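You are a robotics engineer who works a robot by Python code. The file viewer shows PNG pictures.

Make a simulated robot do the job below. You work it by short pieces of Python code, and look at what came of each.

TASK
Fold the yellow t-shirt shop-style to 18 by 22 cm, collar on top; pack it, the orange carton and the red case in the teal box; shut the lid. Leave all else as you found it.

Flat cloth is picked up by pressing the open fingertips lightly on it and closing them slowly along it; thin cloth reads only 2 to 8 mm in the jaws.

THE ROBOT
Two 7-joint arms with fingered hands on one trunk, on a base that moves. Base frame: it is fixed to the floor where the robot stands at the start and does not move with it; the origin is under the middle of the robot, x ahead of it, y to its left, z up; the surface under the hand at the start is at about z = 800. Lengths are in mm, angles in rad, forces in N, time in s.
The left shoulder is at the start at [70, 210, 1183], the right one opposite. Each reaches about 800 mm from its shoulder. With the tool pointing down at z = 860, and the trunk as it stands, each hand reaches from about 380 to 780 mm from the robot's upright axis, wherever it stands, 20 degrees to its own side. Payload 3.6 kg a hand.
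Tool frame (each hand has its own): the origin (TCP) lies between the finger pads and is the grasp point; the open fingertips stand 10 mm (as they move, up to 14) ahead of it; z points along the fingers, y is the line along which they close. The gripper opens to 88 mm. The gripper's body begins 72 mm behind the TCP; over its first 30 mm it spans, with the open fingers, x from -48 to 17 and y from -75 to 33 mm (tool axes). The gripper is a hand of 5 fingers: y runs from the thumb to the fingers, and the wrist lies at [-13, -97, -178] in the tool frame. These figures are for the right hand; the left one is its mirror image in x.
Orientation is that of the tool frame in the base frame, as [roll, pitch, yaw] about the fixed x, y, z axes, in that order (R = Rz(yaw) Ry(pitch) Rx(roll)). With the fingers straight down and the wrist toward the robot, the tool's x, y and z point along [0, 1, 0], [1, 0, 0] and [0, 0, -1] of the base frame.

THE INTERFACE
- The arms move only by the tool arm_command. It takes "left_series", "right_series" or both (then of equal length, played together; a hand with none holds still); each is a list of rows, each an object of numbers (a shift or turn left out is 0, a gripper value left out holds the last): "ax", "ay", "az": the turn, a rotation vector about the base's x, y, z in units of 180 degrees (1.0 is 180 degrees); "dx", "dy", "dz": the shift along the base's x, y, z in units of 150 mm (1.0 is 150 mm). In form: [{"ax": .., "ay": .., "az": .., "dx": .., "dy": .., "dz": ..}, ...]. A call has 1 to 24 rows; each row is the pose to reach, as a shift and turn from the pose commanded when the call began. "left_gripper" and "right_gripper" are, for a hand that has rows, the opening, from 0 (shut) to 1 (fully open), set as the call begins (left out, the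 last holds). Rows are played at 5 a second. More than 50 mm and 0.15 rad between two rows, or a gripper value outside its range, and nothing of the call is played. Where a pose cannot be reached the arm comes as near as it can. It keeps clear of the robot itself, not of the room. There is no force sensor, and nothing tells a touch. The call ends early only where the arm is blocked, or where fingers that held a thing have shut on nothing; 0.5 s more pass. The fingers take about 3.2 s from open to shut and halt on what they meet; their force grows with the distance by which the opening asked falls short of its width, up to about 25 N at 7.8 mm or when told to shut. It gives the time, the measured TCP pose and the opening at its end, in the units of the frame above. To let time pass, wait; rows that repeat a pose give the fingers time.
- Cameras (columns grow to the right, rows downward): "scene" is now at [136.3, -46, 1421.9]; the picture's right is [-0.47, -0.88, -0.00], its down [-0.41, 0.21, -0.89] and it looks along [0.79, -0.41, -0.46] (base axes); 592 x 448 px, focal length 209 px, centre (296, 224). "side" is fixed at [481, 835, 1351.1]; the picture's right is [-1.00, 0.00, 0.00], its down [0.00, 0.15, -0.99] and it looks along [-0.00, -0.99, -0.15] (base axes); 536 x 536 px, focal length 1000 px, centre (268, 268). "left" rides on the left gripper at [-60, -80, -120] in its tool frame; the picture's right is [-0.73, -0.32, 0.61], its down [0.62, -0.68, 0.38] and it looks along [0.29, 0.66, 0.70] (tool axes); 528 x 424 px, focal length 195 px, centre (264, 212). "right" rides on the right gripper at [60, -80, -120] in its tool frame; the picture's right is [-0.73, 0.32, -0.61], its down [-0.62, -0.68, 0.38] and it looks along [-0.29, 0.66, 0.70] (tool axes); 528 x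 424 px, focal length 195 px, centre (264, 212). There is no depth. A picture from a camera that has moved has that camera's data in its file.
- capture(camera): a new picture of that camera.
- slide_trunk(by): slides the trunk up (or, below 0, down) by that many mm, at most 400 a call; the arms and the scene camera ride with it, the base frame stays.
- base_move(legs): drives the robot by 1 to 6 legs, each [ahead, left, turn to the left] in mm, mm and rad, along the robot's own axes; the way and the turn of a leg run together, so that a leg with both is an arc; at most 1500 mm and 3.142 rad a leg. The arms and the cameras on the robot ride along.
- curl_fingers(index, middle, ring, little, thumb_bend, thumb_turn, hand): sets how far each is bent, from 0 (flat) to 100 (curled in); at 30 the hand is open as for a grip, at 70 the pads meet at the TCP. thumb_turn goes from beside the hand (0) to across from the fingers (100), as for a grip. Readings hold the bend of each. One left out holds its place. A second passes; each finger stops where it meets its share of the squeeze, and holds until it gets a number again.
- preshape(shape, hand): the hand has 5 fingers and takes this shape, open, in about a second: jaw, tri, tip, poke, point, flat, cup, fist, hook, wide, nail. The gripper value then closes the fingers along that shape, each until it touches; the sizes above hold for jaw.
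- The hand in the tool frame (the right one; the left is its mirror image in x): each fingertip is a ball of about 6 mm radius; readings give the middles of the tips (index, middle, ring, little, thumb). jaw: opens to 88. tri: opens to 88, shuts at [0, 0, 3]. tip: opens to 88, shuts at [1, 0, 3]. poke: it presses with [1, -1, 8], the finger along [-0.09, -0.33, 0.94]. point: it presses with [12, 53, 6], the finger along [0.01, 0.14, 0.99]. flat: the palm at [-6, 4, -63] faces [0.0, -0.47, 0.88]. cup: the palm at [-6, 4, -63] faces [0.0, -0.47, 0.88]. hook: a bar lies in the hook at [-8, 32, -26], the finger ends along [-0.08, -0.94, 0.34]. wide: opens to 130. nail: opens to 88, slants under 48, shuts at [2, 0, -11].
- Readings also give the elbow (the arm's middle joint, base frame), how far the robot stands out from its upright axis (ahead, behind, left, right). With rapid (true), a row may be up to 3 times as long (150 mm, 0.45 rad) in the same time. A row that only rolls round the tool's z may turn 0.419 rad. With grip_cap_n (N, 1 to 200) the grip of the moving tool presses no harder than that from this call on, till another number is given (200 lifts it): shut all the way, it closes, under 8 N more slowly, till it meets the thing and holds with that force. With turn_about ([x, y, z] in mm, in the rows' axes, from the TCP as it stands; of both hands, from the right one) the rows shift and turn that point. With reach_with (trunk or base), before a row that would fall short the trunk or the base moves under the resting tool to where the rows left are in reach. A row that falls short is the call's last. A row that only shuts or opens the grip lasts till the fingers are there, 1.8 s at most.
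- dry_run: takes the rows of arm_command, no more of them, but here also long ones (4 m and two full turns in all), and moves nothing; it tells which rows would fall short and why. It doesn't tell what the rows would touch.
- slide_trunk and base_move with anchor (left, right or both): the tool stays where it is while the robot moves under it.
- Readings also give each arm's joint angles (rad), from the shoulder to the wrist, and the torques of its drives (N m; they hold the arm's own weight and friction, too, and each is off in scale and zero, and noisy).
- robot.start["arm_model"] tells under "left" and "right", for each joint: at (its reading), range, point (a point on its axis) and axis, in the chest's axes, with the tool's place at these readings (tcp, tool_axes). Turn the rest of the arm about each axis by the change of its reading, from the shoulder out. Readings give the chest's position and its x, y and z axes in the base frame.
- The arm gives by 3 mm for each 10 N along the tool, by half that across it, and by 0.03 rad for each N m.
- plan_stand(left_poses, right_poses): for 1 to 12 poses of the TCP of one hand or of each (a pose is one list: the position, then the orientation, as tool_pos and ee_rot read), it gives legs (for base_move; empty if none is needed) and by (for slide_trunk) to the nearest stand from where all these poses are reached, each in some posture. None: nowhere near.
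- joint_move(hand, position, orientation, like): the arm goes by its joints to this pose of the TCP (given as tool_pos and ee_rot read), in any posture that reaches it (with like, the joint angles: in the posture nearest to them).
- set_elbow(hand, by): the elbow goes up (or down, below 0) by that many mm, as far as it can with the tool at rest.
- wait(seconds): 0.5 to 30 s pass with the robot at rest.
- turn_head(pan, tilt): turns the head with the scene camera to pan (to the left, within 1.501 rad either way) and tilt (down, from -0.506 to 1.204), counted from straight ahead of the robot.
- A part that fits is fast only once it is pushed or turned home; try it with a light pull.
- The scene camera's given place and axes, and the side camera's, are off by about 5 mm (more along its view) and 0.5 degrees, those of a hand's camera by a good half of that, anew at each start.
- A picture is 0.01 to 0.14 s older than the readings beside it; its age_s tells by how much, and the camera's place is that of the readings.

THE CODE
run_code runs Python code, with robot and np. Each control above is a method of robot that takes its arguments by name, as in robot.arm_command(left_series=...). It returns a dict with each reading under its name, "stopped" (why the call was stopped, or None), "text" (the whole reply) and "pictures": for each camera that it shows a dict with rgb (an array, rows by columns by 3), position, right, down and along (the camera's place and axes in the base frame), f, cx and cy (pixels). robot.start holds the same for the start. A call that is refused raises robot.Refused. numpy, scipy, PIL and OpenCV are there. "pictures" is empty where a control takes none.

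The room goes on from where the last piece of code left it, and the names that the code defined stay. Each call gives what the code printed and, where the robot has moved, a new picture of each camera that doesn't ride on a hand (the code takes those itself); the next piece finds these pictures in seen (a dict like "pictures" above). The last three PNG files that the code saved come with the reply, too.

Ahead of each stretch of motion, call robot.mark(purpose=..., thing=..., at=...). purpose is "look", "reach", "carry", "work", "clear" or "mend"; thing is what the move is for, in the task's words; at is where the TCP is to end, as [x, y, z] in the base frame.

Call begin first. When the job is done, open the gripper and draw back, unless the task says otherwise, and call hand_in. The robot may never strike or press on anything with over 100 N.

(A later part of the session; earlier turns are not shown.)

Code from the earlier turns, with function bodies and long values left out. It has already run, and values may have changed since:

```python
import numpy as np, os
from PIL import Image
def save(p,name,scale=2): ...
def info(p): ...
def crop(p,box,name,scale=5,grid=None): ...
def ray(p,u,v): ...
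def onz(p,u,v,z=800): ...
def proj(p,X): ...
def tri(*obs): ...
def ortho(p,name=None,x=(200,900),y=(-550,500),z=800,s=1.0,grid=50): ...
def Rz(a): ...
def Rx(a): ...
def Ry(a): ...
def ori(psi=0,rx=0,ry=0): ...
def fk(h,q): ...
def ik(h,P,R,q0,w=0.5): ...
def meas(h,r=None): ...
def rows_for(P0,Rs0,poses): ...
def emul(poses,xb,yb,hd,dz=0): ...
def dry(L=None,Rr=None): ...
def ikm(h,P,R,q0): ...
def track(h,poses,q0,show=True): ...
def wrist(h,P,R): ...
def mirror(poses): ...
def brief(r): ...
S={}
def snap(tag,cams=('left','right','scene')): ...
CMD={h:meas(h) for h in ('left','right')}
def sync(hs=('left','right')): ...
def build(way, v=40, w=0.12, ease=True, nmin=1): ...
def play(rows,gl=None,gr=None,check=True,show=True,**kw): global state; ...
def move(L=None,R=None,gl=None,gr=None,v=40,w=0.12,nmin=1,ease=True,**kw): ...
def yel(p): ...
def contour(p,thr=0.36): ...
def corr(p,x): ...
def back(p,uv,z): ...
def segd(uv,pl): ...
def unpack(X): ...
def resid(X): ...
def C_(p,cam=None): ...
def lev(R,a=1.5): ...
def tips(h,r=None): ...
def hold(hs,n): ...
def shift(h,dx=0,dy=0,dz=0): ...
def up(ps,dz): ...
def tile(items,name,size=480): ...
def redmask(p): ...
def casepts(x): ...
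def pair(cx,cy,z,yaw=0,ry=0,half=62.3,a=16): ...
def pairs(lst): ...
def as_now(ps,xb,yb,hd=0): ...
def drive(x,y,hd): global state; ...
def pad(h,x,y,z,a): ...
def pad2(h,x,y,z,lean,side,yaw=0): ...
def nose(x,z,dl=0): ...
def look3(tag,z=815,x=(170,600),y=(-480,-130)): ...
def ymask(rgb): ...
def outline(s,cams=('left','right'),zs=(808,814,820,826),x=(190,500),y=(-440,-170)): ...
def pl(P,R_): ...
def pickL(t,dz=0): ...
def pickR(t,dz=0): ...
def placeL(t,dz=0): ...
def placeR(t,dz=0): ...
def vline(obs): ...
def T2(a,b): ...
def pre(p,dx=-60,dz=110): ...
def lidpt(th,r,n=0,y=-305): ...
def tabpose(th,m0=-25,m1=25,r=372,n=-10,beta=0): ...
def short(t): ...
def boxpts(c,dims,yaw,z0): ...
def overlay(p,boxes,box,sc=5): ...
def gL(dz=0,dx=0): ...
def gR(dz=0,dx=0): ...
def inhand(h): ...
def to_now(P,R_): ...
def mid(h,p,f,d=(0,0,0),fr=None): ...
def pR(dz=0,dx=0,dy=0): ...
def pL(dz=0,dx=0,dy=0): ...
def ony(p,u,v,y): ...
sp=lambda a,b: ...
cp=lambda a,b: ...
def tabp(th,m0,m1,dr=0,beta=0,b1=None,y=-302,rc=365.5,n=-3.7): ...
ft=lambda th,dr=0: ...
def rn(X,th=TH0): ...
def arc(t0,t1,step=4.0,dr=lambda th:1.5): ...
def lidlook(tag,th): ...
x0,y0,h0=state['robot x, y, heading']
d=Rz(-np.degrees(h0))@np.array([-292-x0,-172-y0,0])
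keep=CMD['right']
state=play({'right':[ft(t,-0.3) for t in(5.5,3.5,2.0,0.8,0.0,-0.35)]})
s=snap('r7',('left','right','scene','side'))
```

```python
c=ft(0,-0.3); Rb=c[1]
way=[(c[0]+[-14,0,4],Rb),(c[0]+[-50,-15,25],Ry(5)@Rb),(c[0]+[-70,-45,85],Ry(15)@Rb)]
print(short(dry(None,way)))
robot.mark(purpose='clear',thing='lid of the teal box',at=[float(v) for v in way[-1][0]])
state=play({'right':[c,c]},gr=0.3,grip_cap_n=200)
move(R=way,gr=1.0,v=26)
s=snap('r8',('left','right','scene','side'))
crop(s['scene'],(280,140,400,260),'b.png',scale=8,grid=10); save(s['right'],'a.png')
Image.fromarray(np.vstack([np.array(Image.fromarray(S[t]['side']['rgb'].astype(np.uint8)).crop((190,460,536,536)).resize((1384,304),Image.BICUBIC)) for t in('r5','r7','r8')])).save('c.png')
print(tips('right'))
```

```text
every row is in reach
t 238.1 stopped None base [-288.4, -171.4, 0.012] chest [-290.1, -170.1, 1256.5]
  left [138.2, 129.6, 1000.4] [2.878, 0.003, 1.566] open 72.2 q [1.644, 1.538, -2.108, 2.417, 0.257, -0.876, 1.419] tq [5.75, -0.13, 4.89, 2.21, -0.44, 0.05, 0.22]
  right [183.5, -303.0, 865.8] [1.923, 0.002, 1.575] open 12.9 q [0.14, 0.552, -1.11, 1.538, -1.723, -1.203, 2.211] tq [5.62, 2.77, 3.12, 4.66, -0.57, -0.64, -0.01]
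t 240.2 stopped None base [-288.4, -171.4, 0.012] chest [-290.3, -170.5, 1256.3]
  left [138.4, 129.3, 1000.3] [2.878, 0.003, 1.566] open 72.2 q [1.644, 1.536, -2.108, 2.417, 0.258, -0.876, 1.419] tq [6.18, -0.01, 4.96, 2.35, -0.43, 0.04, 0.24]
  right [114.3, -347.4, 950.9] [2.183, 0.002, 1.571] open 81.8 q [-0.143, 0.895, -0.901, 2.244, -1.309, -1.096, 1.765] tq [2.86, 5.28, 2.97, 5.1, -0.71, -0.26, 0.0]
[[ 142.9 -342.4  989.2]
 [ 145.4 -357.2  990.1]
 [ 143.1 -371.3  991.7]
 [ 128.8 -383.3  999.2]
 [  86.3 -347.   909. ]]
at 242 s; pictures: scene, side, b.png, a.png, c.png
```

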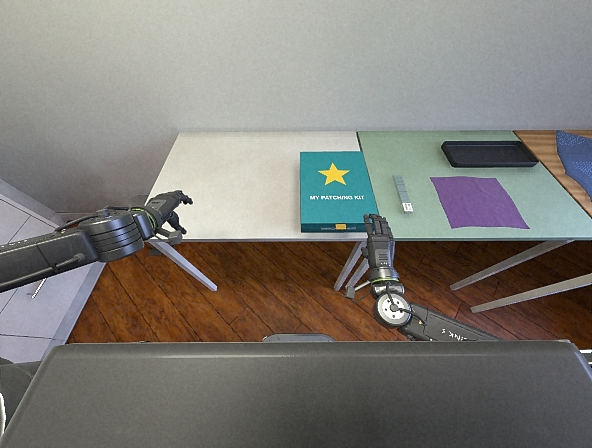

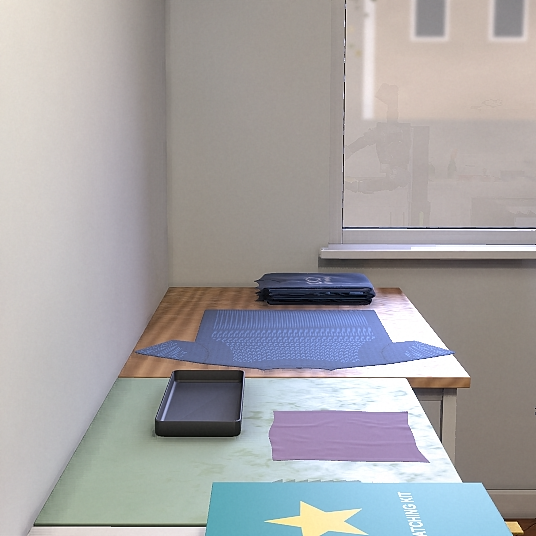

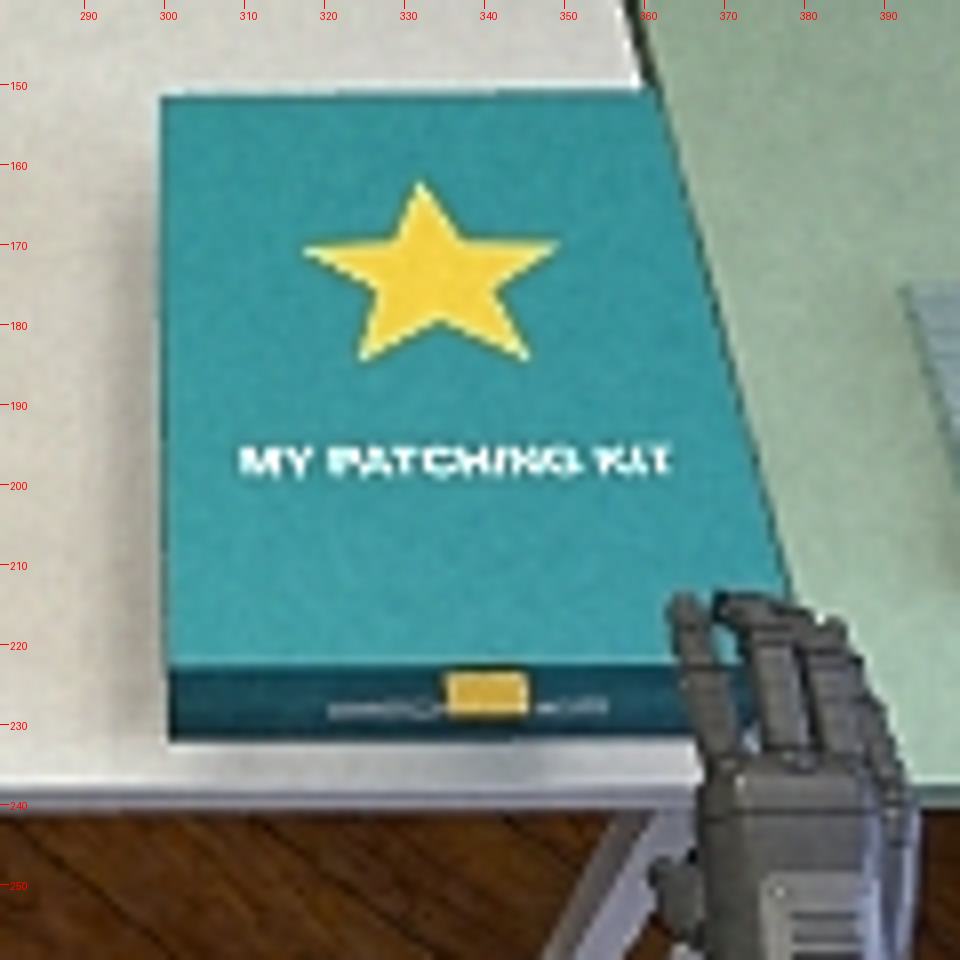

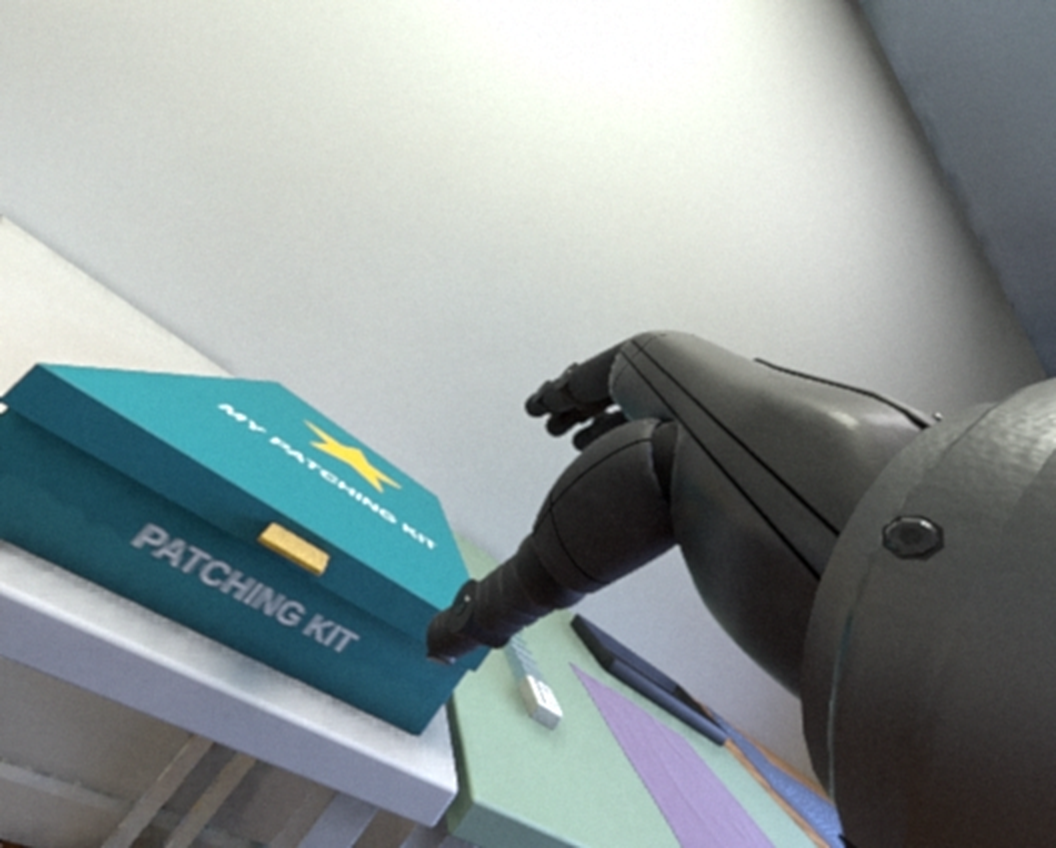

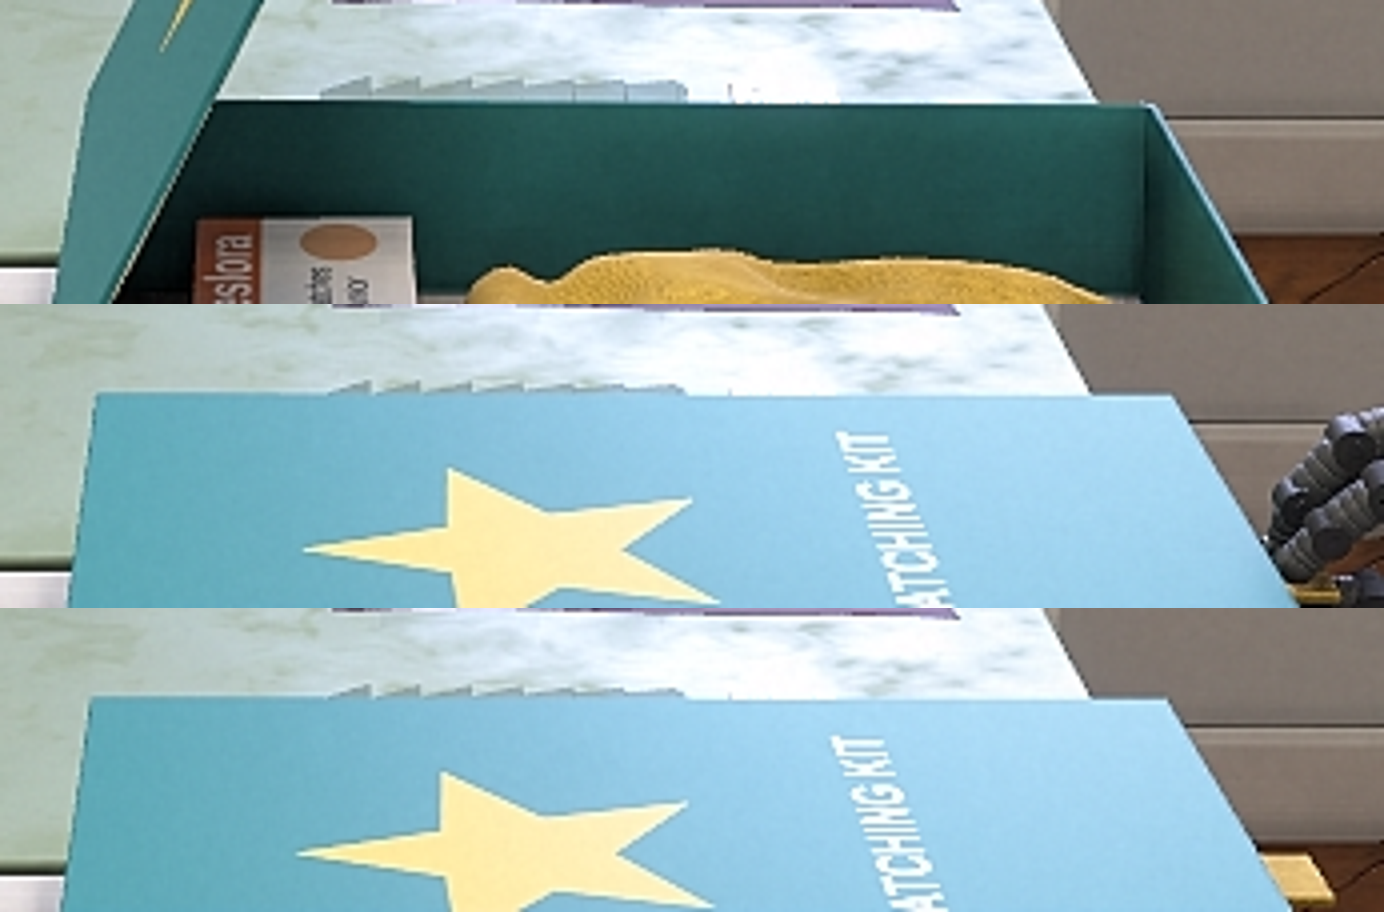

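```python
a=np.asarray(robot.start['pictures']['side']['rgb']).astype(np.uint8); b=np.asarray(S['r8']['side']['rgb']).astype(np.uint8)
Image.fromarray(np.vstack([a[250:],b[250:]])).resize((1072,1144),Image.LANCZOS).save('a.png')
Sd=C_(S['r8']['side']); print('lid far/near corner',ony(Sd,190+91/4,460+(699-608)/4,-434),ony(Sd,190+1168/4,460+(700-608)/4,-434))
```

```text
lid far/near corner [ 552.6 -434.   870.1] [ 198.  -434.   870.5]
at 242 s; pictures: a.png
```

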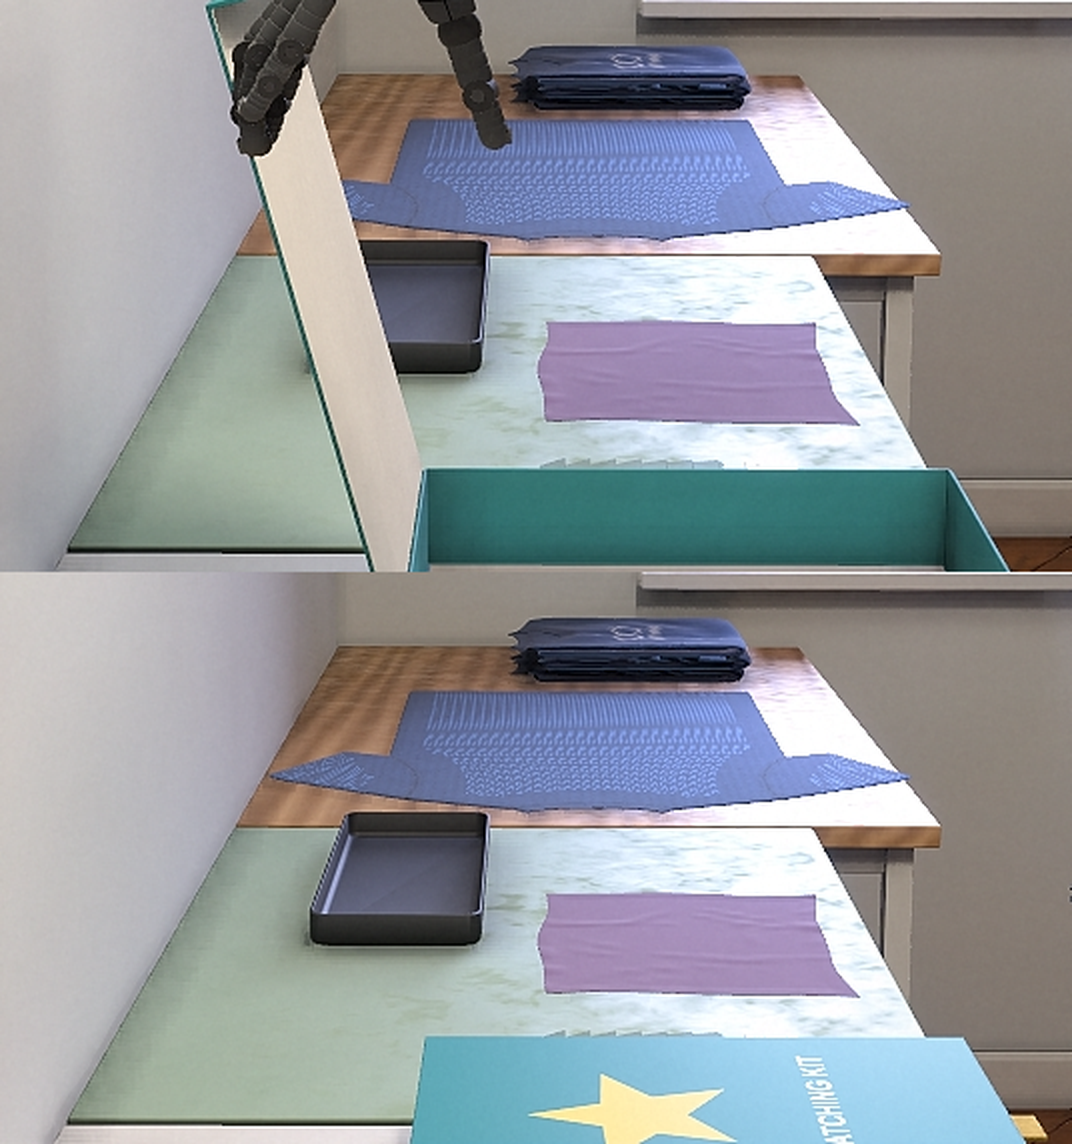

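Request:
hand_in()

```text
Handed in.
```

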